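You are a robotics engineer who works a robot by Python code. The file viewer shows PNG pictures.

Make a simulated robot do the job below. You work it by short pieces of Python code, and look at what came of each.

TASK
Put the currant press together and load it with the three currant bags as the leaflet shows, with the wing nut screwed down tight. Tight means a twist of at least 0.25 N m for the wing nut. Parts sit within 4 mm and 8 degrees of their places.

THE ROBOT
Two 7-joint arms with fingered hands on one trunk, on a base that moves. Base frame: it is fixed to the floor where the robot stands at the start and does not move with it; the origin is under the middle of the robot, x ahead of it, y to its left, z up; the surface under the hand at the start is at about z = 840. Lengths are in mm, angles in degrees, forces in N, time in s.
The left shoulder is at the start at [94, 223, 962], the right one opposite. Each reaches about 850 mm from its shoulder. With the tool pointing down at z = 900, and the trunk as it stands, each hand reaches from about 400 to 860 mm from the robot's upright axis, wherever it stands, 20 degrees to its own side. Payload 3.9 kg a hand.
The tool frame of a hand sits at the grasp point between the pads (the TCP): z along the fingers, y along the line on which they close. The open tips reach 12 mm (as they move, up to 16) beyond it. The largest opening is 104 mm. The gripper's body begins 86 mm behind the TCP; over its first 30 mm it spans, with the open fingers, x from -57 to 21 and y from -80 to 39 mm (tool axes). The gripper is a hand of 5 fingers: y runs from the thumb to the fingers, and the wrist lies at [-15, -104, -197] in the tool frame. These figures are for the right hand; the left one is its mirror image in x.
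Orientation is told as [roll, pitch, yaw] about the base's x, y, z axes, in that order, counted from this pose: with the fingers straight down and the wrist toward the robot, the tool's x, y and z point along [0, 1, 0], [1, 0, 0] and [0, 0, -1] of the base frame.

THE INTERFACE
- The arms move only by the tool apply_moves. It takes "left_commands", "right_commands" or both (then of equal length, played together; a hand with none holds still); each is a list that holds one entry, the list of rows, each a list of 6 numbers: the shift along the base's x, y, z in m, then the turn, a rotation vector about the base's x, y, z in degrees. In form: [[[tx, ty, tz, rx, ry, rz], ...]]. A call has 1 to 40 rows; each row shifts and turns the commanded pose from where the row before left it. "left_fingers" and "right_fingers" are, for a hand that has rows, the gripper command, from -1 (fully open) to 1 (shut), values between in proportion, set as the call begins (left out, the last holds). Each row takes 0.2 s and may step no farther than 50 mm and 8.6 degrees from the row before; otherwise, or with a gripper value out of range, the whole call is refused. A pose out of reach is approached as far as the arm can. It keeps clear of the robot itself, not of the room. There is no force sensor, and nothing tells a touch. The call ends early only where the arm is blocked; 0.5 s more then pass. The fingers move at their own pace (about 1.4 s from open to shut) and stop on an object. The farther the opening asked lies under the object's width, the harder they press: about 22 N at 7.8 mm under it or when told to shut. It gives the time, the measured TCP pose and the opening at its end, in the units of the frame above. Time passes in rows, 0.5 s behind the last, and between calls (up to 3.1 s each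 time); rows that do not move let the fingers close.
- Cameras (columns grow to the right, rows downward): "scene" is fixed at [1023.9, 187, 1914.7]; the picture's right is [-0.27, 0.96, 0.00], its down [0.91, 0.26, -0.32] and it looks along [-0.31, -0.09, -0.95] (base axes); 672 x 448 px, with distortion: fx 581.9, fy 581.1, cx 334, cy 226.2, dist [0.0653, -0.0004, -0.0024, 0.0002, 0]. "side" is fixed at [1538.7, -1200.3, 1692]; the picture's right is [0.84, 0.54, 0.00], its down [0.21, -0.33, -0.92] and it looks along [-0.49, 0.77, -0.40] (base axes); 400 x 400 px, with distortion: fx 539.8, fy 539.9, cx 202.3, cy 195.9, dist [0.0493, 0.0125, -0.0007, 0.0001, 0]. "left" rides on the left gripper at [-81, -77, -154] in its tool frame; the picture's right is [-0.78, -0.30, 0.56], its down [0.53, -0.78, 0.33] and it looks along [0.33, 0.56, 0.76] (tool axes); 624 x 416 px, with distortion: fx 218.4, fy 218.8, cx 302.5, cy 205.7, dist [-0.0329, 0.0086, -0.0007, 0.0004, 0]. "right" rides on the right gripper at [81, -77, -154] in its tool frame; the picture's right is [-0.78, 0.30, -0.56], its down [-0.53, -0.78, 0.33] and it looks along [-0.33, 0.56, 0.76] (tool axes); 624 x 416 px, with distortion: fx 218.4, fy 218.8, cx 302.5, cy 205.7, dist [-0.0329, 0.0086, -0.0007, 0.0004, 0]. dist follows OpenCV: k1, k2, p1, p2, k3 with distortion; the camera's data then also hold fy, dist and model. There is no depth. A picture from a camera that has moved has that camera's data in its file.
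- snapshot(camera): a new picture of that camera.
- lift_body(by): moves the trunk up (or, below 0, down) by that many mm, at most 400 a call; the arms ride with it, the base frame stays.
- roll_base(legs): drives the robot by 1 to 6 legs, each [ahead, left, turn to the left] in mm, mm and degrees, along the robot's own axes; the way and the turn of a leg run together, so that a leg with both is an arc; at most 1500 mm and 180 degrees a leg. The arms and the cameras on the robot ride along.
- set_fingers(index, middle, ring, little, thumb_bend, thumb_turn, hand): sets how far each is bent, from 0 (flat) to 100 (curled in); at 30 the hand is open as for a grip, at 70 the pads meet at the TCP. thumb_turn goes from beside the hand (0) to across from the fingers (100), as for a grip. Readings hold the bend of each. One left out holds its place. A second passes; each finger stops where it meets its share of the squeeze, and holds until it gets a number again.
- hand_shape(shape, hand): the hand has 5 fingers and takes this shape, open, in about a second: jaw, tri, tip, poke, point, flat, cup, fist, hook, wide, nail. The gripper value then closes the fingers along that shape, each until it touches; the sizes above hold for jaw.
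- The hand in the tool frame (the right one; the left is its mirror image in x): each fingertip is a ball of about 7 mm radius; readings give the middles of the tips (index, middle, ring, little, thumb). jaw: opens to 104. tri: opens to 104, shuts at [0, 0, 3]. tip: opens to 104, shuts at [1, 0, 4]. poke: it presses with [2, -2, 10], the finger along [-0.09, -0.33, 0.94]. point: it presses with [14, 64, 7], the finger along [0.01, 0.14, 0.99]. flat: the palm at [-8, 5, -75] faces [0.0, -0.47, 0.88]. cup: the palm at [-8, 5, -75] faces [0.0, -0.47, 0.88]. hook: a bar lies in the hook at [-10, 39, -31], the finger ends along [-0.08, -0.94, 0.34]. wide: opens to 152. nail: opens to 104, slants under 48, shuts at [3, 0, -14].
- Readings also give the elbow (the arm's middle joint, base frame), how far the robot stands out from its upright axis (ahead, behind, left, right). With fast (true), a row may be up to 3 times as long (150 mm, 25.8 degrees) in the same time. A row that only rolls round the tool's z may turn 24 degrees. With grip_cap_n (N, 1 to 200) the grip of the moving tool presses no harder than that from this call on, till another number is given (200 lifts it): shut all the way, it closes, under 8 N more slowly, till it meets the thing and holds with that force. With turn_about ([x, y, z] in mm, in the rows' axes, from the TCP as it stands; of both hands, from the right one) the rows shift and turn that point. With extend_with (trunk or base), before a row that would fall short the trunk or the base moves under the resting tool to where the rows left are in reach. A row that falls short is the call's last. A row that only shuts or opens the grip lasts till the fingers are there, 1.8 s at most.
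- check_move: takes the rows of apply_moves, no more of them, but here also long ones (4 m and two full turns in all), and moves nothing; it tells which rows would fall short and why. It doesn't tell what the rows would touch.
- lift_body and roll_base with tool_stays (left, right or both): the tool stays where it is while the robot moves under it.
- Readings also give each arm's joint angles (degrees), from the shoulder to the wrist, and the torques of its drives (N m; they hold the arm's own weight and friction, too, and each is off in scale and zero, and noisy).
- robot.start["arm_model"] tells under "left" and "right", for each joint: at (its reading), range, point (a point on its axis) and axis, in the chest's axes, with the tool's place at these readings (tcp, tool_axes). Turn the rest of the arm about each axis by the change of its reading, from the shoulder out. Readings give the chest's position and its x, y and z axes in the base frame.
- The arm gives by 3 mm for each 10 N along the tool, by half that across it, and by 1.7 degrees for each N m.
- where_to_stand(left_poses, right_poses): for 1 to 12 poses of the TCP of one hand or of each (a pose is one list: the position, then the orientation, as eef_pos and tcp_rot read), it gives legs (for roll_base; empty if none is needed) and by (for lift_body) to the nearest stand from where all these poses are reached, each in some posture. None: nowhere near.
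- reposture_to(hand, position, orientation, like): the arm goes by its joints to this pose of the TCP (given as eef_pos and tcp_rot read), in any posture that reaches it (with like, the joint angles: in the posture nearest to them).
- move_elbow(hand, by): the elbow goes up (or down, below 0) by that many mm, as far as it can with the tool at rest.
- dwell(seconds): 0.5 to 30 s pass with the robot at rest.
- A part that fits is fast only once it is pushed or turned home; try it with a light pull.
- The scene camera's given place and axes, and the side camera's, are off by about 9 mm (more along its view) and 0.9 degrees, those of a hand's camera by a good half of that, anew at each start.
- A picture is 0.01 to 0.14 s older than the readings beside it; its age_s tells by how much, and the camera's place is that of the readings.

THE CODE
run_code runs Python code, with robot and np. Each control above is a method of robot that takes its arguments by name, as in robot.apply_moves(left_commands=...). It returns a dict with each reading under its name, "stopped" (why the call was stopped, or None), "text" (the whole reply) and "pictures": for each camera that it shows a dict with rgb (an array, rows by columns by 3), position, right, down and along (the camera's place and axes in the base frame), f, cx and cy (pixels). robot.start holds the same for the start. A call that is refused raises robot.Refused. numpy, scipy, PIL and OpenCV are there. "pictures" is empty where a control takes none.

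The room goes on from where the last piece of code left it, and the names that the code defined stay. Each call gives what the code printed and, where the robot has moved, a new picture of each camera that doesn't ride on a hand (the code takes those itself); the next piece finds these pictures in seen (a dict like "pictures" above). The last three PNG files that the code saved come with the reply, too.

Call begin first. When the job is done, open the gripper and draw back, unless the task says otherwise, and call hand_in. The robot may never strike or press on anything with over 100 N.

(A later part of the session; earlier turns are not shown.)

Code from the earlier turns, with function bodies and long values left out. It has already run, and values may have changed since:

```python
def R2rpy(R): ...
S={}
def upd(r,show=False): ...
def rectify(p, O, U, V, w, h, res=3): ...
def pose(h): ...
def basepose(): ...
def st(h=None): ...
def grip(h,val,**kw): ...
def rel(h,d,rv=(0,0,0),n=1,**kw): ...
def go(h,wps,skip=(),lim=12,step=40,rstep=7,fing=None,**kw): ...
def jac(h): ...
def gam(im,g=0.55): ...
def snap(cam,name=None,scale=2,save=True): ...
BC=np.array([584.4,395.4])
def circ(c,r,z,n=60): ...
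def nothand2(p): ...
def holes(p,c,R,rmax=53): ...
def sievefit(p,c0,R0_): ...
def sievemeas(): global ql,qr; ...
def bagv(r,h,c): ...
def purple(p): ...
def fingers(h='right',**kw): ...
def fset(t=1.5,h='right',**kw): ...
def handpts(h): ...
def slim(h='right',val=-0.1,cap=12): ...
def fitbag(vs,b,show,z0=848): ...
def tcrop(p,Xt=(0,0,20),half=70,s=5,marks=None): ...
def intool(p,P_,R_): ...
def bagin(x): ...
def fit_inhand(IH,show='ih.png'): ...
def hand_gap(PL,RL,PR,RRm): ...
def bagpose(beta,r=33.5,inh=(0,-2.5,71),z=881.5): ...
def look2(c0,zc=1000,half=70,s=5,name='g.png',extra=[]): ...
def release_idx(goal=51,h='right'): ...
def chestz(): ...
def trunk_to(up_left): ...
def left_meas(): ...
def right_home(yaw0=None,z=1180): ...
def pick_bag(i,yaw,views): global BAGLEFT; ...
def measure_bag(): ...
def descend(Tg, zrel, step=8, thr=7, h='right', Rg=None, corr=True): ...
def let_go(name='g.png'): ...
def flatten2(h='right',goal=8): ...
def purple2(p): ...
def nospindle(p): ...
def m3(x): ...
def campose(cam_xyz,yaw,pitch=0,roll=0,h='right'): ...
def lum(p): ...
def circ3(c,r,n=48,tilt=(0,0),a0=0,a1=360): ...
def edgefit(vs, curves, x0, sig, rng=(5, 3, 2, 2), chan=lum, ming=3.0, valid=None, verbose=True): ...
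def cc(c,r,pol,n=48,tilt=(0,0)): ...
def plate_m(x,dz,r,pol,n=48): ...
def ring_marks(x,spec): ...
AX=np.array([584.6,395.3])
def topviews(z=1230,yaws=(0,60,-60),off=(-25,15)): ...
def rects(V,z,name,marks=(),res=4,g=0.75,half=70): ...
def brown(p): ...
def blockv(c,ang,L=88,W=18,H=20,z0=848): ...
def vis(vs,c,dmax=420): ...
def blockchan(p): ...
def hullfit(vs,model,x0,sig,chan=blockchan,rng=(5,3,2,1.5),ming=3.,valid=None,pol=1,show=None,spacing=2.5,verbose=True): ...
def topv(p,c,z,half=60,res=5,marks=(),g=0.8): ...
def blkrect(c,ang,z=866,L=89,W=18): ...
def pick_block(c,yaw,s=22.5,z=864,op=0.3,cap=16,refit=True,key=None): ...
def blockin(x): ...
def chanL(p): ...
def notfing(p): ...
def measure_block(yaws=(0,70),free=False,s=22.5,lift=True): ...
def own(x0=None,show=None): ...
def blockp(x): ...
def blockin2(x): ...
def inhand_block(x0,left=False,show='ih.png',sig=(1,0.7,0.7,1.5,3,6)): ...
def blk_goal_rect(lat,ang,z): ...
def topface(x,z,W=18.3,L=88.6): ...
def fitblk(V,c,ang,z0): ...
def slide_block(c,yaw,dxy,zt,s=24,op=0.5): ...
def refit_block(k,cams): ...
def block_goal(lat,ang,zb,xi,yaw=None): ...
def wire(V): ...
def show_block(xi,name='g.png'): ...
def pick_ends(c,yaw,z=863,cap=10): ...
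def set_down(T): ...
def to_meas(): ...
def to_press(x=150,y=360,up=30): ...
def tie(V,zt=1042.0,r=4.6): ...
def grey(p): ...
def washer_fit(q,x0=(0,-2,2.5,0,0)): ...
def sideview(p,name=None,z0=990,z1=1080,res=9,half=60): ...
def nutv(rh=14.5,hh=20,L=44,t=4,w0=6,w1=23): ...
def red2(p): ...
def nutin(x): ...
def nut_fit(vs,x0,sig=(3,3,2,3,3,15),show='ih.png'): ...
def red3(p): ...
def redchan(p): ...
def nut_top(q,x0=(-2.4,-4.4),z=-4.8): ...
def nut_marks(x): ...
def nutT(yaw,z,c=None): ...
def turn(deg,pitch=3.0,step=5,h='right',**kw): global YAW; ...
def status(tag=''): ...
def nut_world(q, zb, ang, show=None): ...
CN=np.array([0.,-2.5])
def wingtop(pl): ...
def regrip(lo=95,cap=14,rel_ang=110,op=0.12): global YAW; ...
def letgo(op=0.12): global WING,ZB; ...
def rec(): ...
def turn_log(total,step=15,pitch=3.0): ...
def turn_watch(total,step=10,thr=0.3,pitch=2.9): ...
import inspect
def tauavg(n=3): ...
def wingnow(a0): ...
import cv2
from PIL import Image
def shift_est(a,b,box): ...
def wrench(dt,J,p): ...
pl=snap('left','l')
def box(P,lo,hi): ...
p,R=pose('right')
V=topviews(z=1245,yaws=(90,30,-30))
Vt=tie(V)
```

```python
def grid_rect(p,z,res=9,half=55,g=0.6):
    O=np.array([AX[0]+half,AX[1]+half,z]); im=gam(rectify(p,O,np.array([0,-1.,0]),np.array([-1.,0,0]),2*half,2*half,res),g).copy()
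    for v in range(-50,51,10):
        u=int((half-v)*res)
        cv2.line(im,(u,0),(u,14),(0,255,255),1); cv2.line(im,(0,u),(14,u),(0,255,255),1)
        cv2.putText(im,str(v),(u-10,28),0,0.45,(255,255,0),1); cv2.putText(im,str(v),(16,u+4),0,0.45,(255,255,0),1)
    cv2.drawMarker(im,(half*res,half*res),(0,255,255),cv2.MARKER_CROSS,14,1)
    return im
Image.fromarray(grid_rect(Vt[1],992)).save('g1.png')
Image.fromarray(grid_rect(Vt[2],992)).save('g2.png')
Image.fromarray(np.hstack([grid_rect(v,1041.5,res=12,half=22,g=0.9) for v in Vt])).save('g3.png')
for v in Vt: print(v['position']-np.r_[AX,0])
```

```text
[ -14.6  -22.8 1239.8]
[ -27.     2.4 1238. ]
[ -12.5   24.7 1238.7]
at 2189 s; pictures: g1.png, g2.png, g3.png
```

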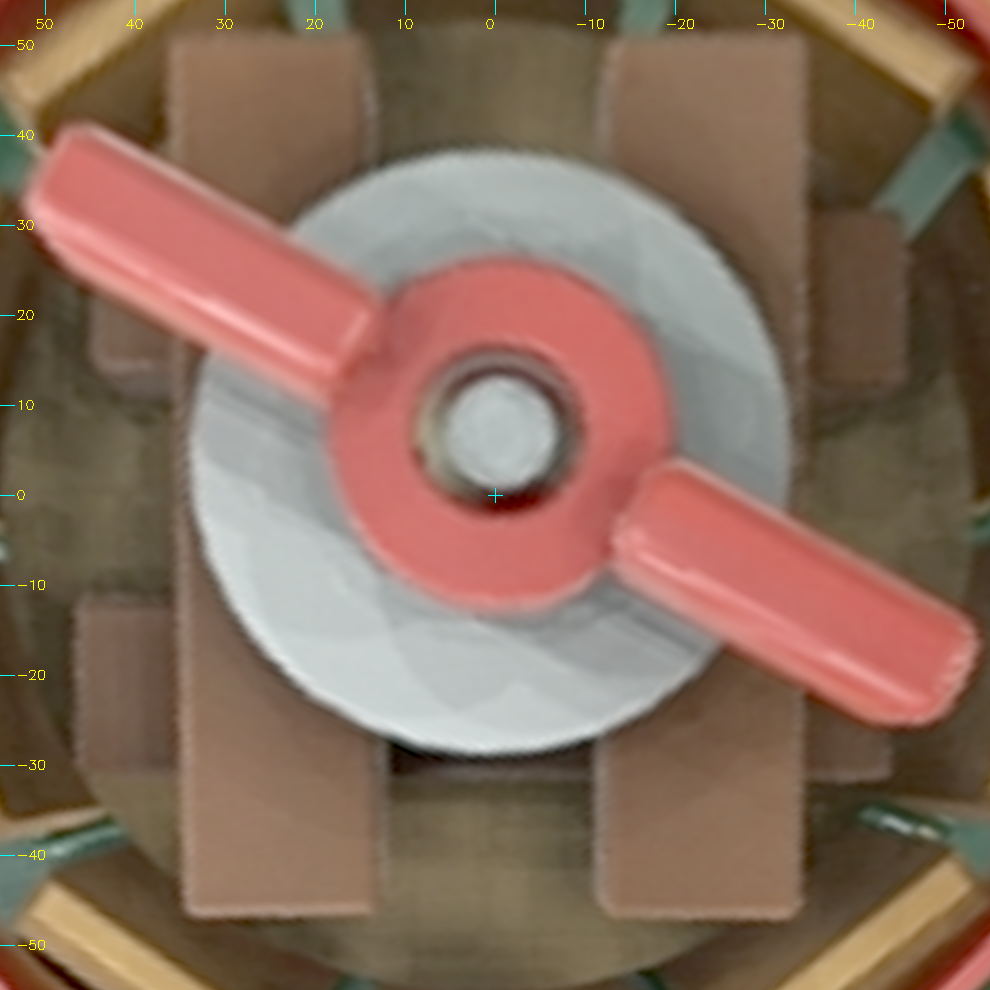

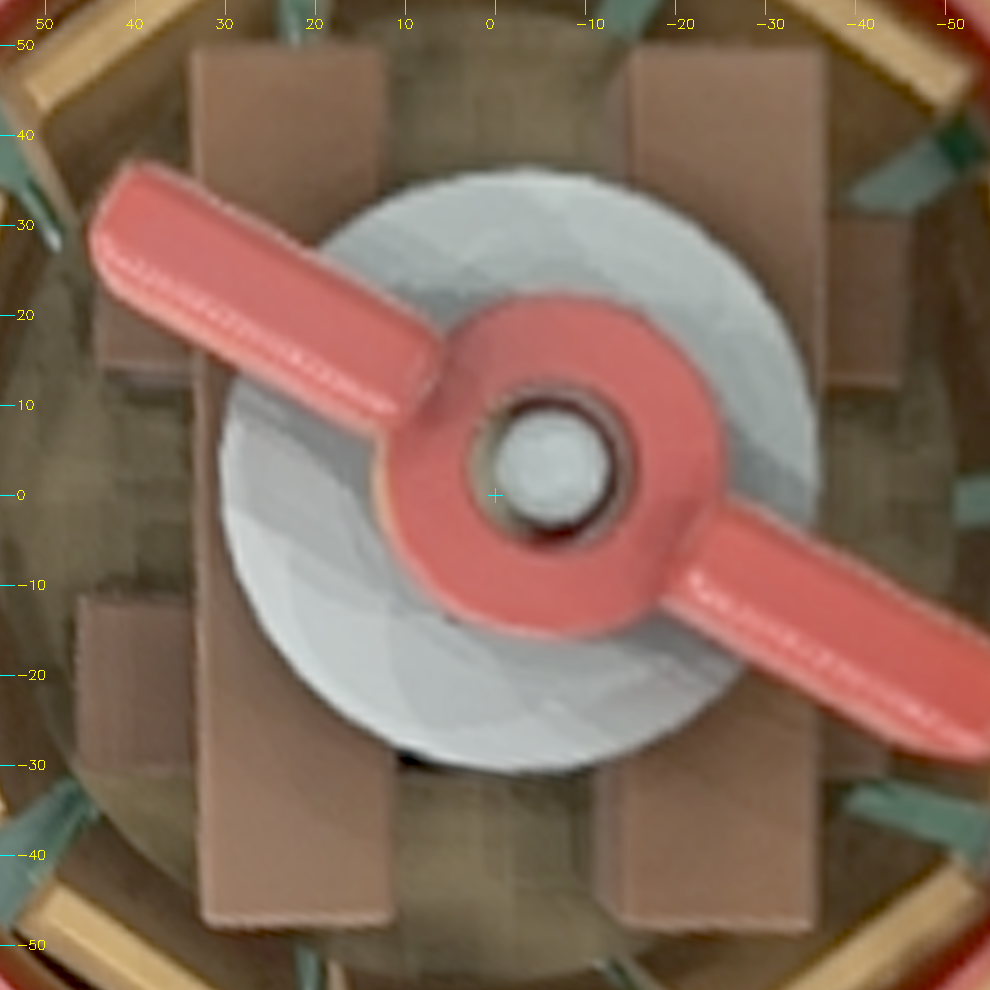

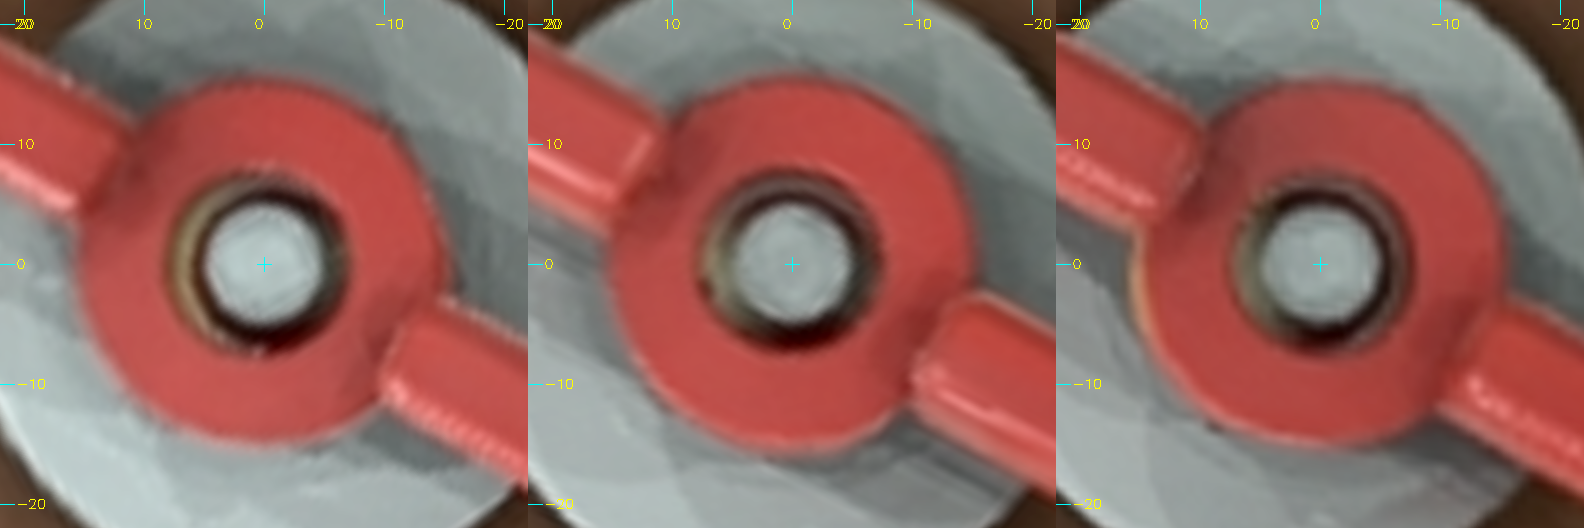

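```python
upd(robot.dwell(seconds=15))
WING=57.5; ZB=1022.9
go('right',[nutT(y,1110,CN) for y in (0,40,80,110)],skip=('spindle','basket')); YAW=110
go('right',[nutT(127.5,1068,CN)],skip=('spindle','basket')); YAW=127.5
print(S['right_opening']); x0,q=wingnow(57); print('wing before',x0)
regrip(cap=18)
T0=tauavg(4); print(np.round(T0.mean(0),2)); print(wingnow(57)[0])
for k in range(4):
    r=turn(-6,pitch=0); T=tauavg(3); x,q=wingnow(57); print(round(YAW),r.get('stopped'),np.round(T.mean(0),2).tolist(),x); status()
    if T[:,6].mean()>0.27: break
TL=tauavg(6); Jl=jac('right'); pL,RL=pose('right'); xl=wingnow(57)[0]
pr=snap('right','r')
grip('right',0.12); upd(robot.dwell(seconds=0.7)); status('open')
TU=tauavg(6); pU,RU=pose('right')
W_,tz=wrench(TL.mean(0)-TU.mean(0),Jl,pL); print(np.round(W_,2).tolist(),round(tz,2),R2rpy(RL),R2rpy(RU),xl,wingnow(57)[0])
```

```text
45.4
wing before [ 59.6 586.1 397.6]
[(18.2, 0.7), (12.6, -0.1), (5.4, 1.1), (-0.1, 1.0)] xy err [ 0.5 -1.6]
gripped YAW 128 dyaw 0.2 z 1037.7 axis in tool [-0.7 -1.1] open 20.2 tips [[9.2, 14.7], [-8.0, 16.5], [0.1, -21.0]]
[17.1 -0.1  8.1 -0.5  0.8  0.1 -0. ]
[ 62.  586.5 400.6]
122 None [16.84, -0.93, 8.18, -0.15, 0.88, 0.43, 0.01] [ 58.3 588.7 402. ]
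 YAW 122 dyaw 0.7 z 1037.6 axis in tool [-0.7 -1. ] open 17.3 tips [[10.3, 13.4], [-8.2, 14.8], [-1.7, -21.4]]
116 None [16.16, -1.8, 8.25, -0.2, 1.05, 0.75, 0.15] [ 56.8 589.4 398.3]
 YAW 116 dyaw 0.7 z 1037.7 axis in tool [-0.7 -1.3] open 17.1 tips [[8.6, 14.8], [-8.2, 14.8], [-2.7, -20.2]]
110 None [16.15, -0.1, 8.42, -0.94, 0.72, 0.64, 0.31] [ 57.9 588.4 396.6]
 YAW 110 dyaw 1.1 z 1036.6 axis in tool [-0.9 -2. ] open 17.2 tips [[8.6, 14.8], [-7.6, 15.3], [-2.8, -21.5]]
open YAW 110 dyaw 0.2 z 1036.5 axis in tool [-0.6 -2.1] open 45.8 tips [[9.5, 28.5], [-9.4, 30.0], [-0.7, -31.3]]
[0.69, 1.22, 0.23, -0.16, 0.12, -0.35] -0.35 [  0.2   0.3 110.6] [  0.3   0.4 109.7] [ 57.8 588.4 396.6] [ 58.7 588.1 397.2]
at 2233 s; pictures: scene, side, r.png
```

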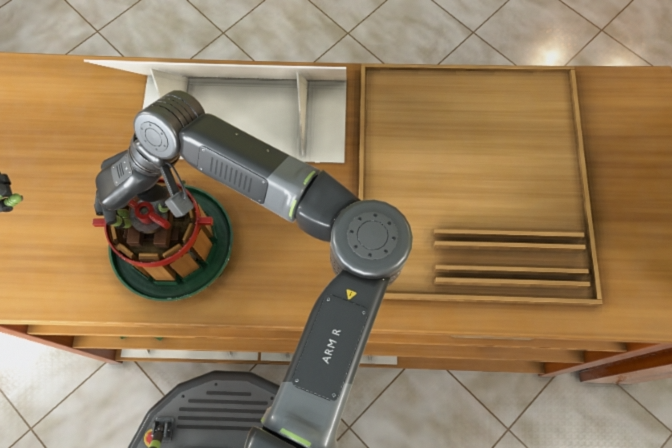

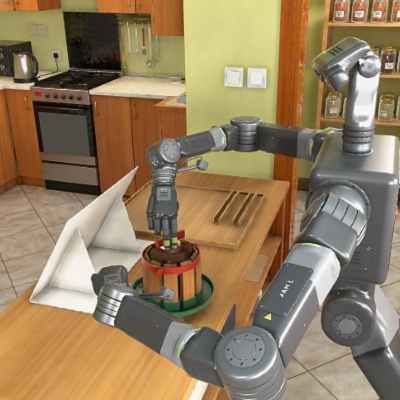

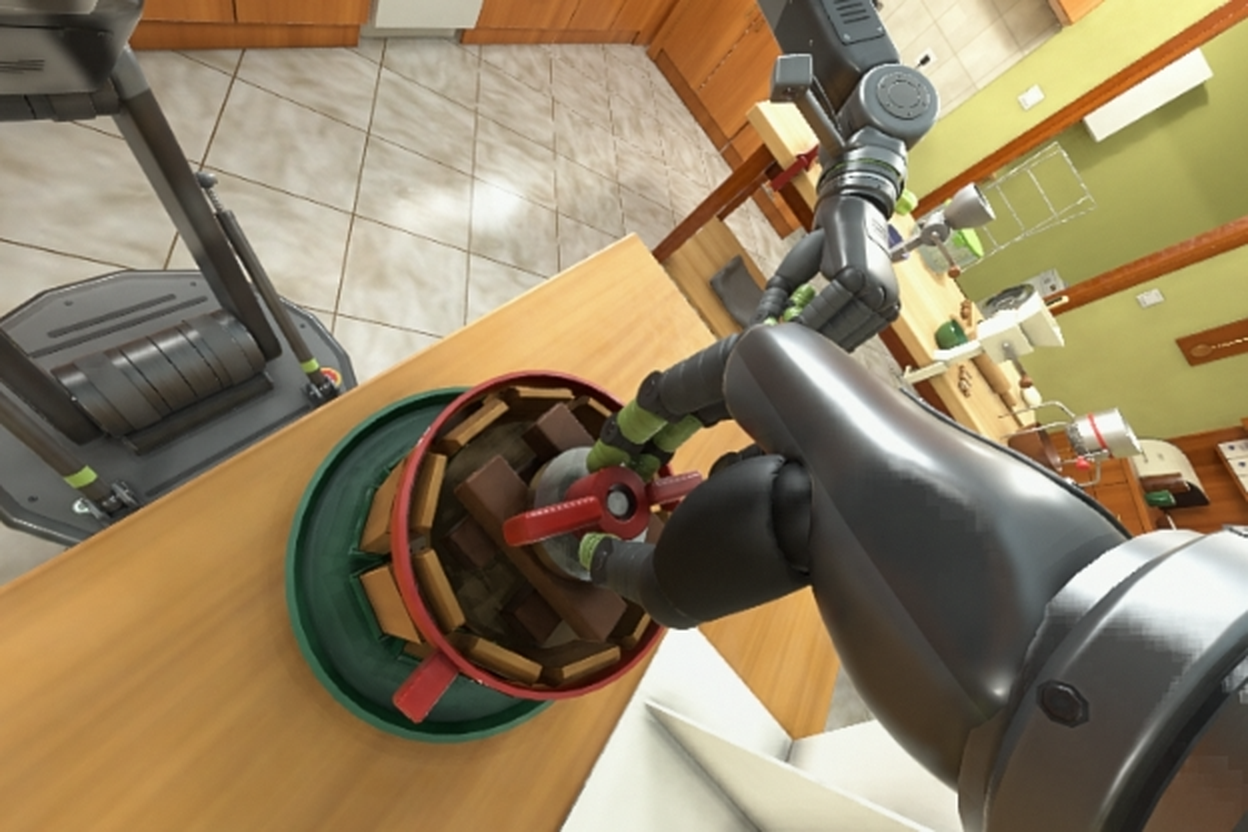

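```python
rel('right',[0,0,40],n=4); p,R=pose('right'); go('right',[(np.r_[p[:2],1110],R)],skip=('spindle','basket'))
pl2=snap('left',save=False)
Image.fromarray(np.vstack([sideview(pl,None,z0=995,z1=1060,res=8,half=70),sideview(pl2,None,z0=995,z1=1060,res=8,half=70)])).save('cmp.png')
st('left'); st('right'); print(basepose())
```

```text
left pos [618.4 624.  996.5] rot [ -0.1 -31.7 -58. ] open 0.0 q [29.7, 67.9, -37.5, 101.8, 126.9, -38.1, -64.0] elb [ 246.3  900.7 1128.3]
base [153.9 378.9   0. ] trunk [-351.0, 40.0] t 2234.6
right pos [ 582.5  396.9 1108.6] rot [  0.3   0.4 109.7] open 45.8 q [95.0, 23.0, -84.2, 85.0, 121.0, -73.2, -49.3] elb [ 474.2   47.2 1265.5]
base [153.9 378.9   0. ] trunk [-351.0, 40.0] t 2234.6
[153.9 378.9   0. ]
at 2235 s; pictures: scene, side, cmp.png
```

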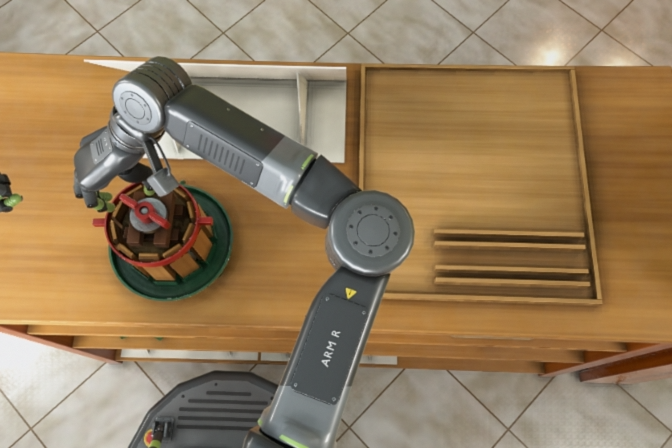

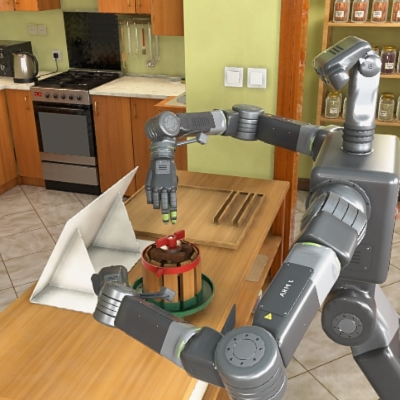

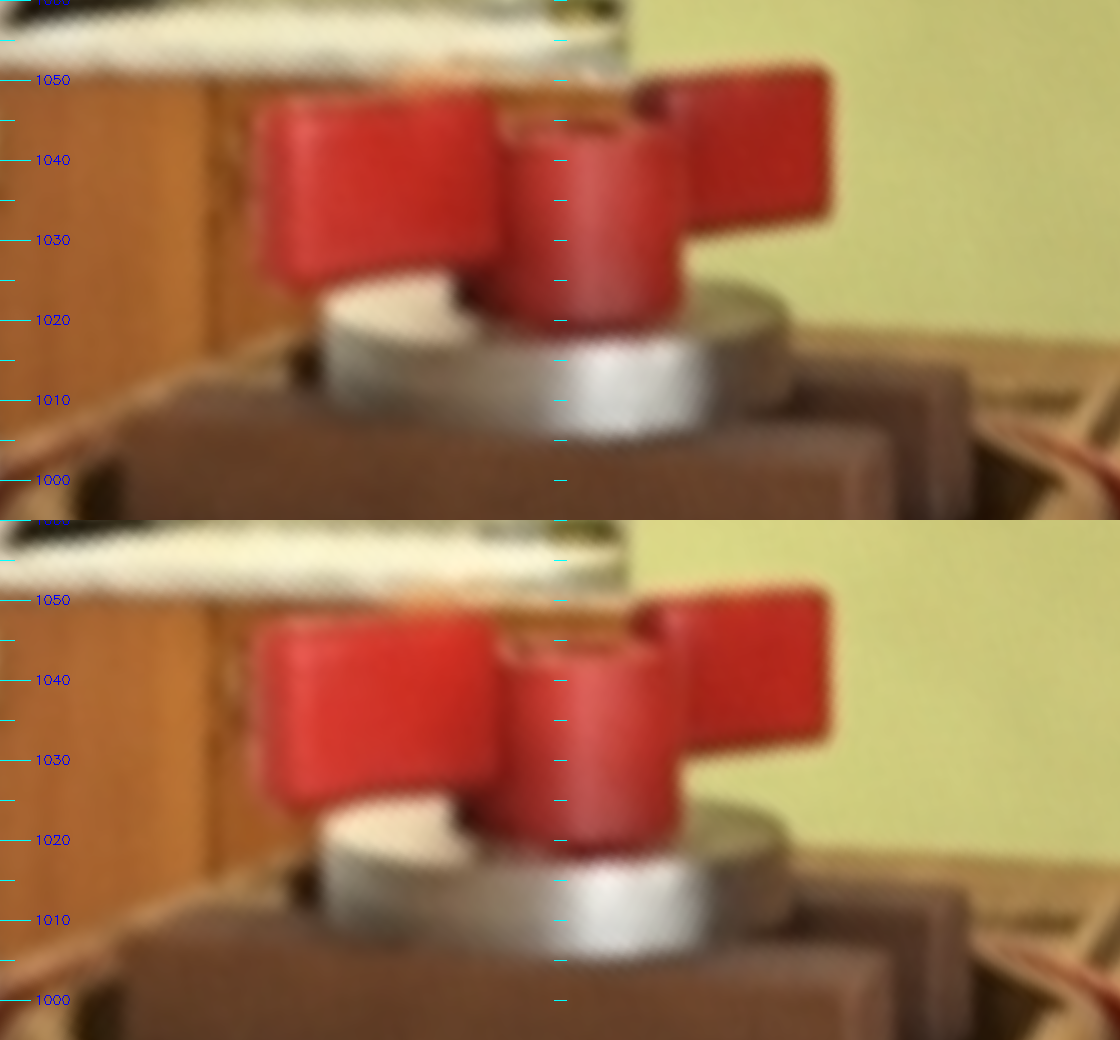

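```python
right_home(); left_meas()
upd(robot.hand_shape(shape='jaw',hand='left')); upd(robot.hand_shape(shape='jaw',hand='right'))
st('left'); st('right')
import glob,os
print(os.getcwd()); print([ (f_,Image.open(f_).size) for f_ in sorted(glob.glob('*.png'),key=os.path.getmtime)][:60])
```

```text
left pos [ 629.8  658.5 1225.5] rot [  0.3 -57.2 -82.6] open 96.3 q [50.8, 52.5, -19.4, 74.9, 145.5, -82.0, -64.5] elb [ 337.4  858.3 1122.7]
base [154.  378.9   0. ] trunk [-351.0, 40.0] t 2243.3
right pos [ 595.6  317.9 1181.7] rot [-0.2  0.3  0.2] open 97.8 q [126.1, 29.8, -104.0, 113.4, 83.2, -77.1, 84.3] elb [ 409.1   11.2 1407. ]
base [154.  378.9   0. ] trunk [-351.0, 40.0] t 2243.3
/workdir/runs/start0
[('left.png', (1248, 832)), ('right.png', (1248, 832)), ('scene.png', (1344, 896)), ('side.png', (1200, 1200)), ('leaf0.png', (1248, 832)), ('rect.png', (1350, 870)), ('leaf1.png', (1248, 832)), ('leafc2.png', (1248, 832)), ('panels.png', (1725, 500)), ('row0.png', (1725, 500)), ('row1.png', (1725, 500)), ('row2.png', (1725, 500)), ('z2.png', (1596, 840)), ('z3.png', (1500, 820)), ('look0.png', (1248, 832)), ('look1.png', (1248, 832)), ('lookL2.png', (1248, 832)), ('lookR2.png', (1248, 832)), ('lookL3.png', (1248, 832)), ('lookR3.png', (1248, 832)), ('lookR4.png', (1248, 832)), ('lookL5.png', (1248, 832)), ('L6.png', (1248, 832)), ('R6.png', (1248, 832)), ('hand.png', (1248, 832)), ('obs.png', (1248, 832)), ('placed.png', (560, 560)), ('basket.png', (1872, 1248)), ('top.png', (1710, 855)), ('sheet.png', (1872, 416)), ('own.png', (1248, 832)), ('c_scene.png', (1344, 896)), ('c_left.png', (1248, 832)), ('f1.png', (1040, 520)), ('b3.png', (1248, 832)), ('b.png', (1725, 500)), ('z1.png', (1725, 500)), ('v1.png', (1872, 1248)), ('a.png', (1872, 416)), ('blkB.png', (1500, 1000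)), ('blkC.png', (1500, 1000)), ('blkD.png', (1500, 500)), ('prof.png', (704, 640)), ('ih.png', (1560, 1040)), ('f0.png', (520, 520)), ('g.png', (1400, 700)), ('l.png.png', (1248, 832)), ('r.png.png', (1248, 832)), ('l.png', (1248, 832)), ('side_nut.png', (1200, 700)), ('top1.png', (1680, 560)), ('top2.png', (1680, 560)), ('g1.png', (990, 990)), ('g2.png', (990, 990)), ('g3.png', (1584, 528)), ('r.png', (1248, 832)), ('cmp.png', (1120, 1040))]
at 2243 s; pictures: scene, side
```

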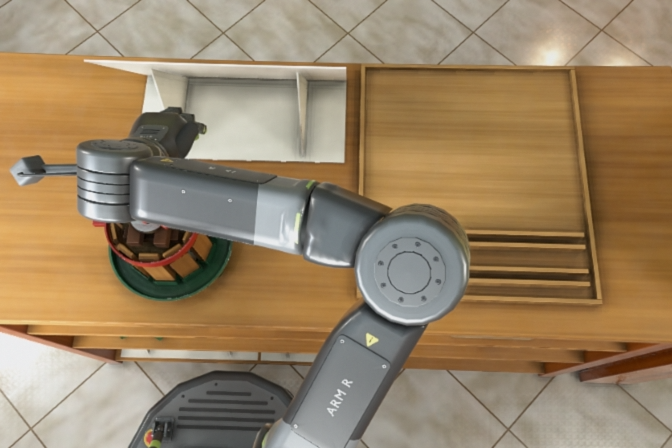

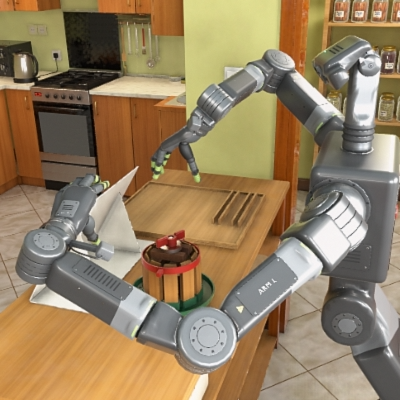

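View /workdir/runs/start0/row0.png

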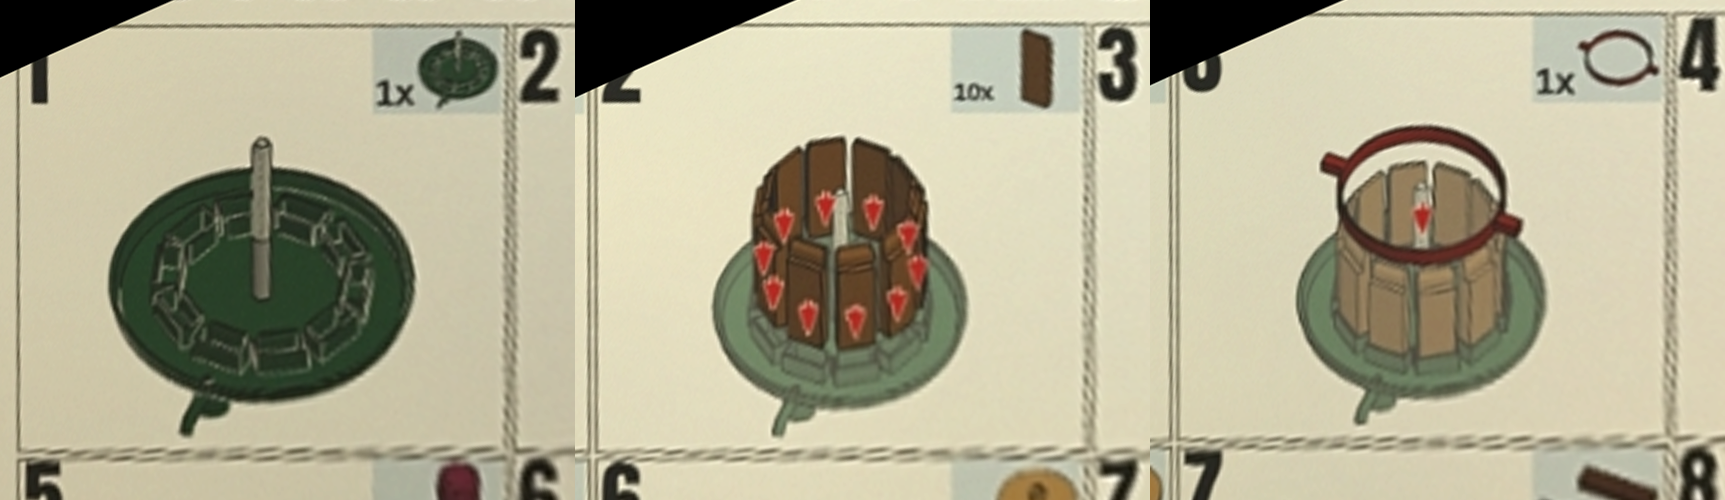

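View /workdir/runs/start0/row1.png

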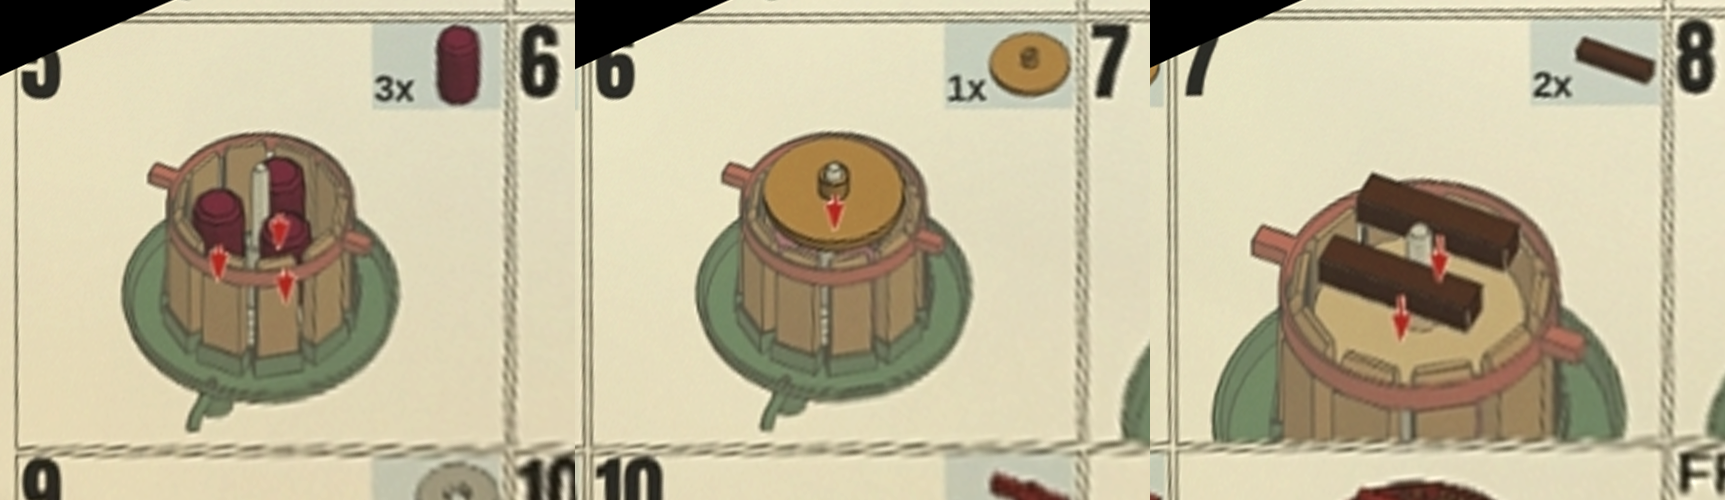

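View /workdir/runs/start0/row2.png

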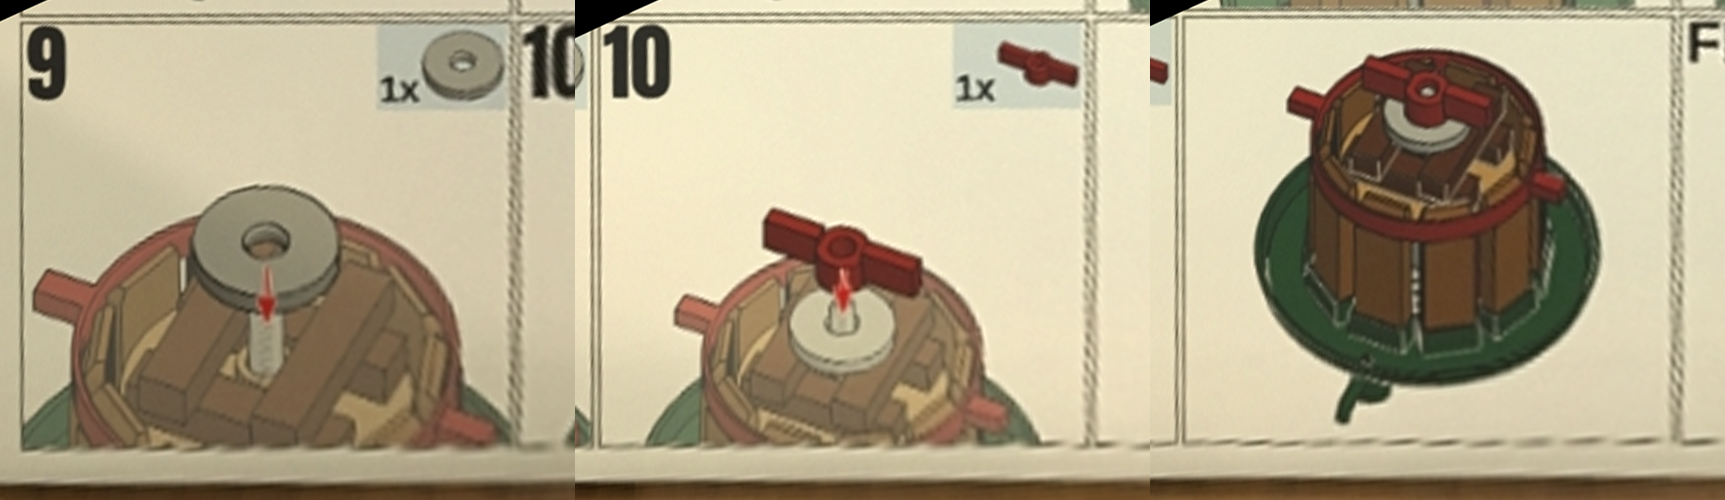

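```python
p,R=pose('right'); go('right',[([600,130,1180],R)])
print({k:v for k,v in S.items() if 'stand' in k or 'out' in k})
pl3=snap('left','l')
```

```text
{'stands out': [528.0, 333.0, 558.0, 573.0], "right joints allow a turn about the tool's z of": [140.0, -200.0], 'right hand out of reach, approached as far as the arm can': 'row 3 (row 3: the arm is stretched; short by 8.0 mm and 6.0 degrees)', "left joints allow a turn about the tool's z of": [50.0, -240.0], 'left hand out of reach, approached as far as the arm can': 'row 1'}
at 2248 s; pictures: scene, side, l.png
```

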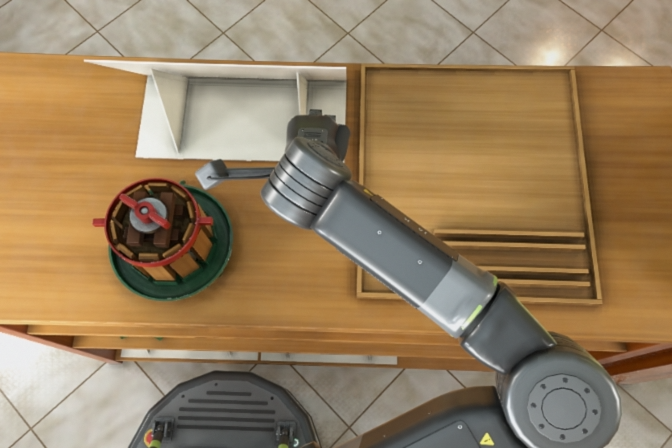

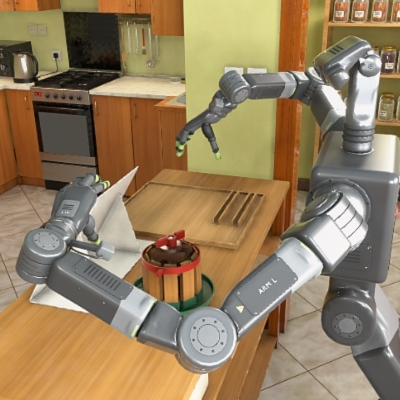

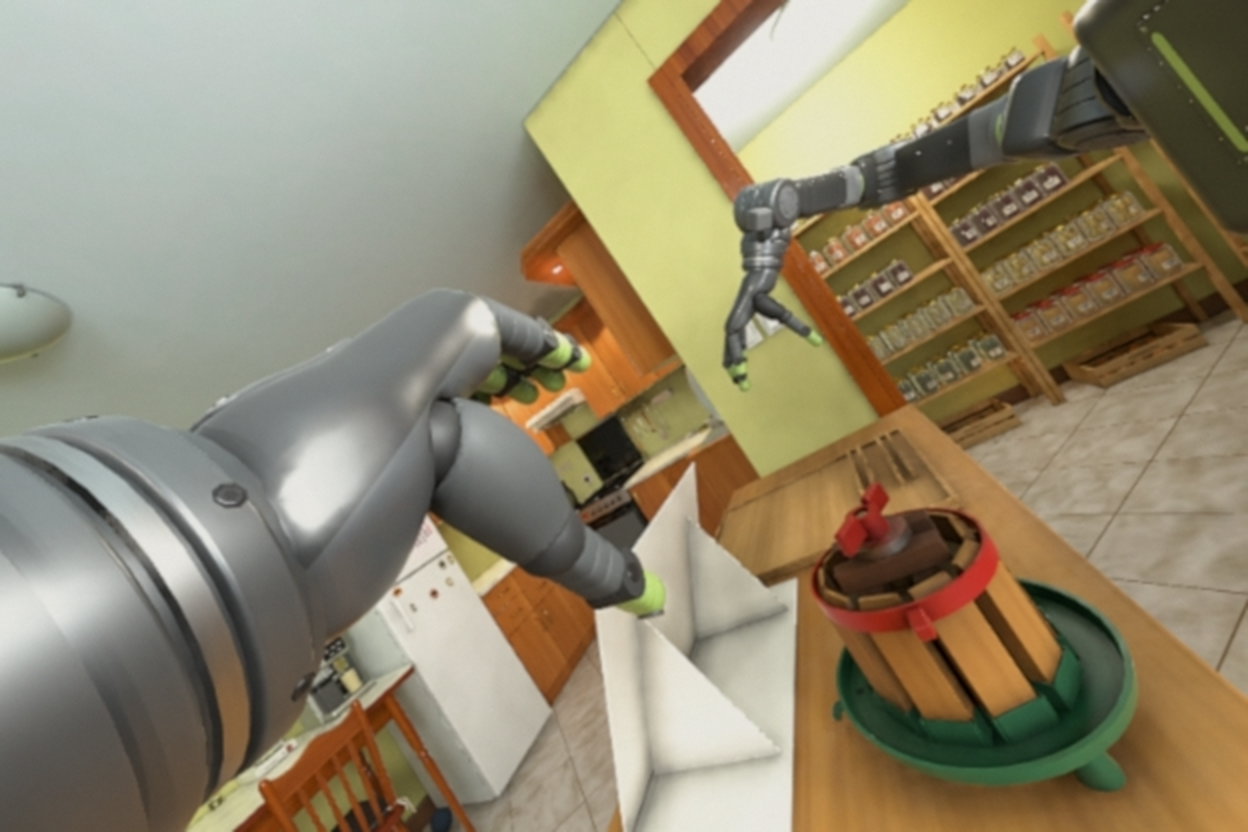

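Request:
hand_in()

```text
Handed in.
```

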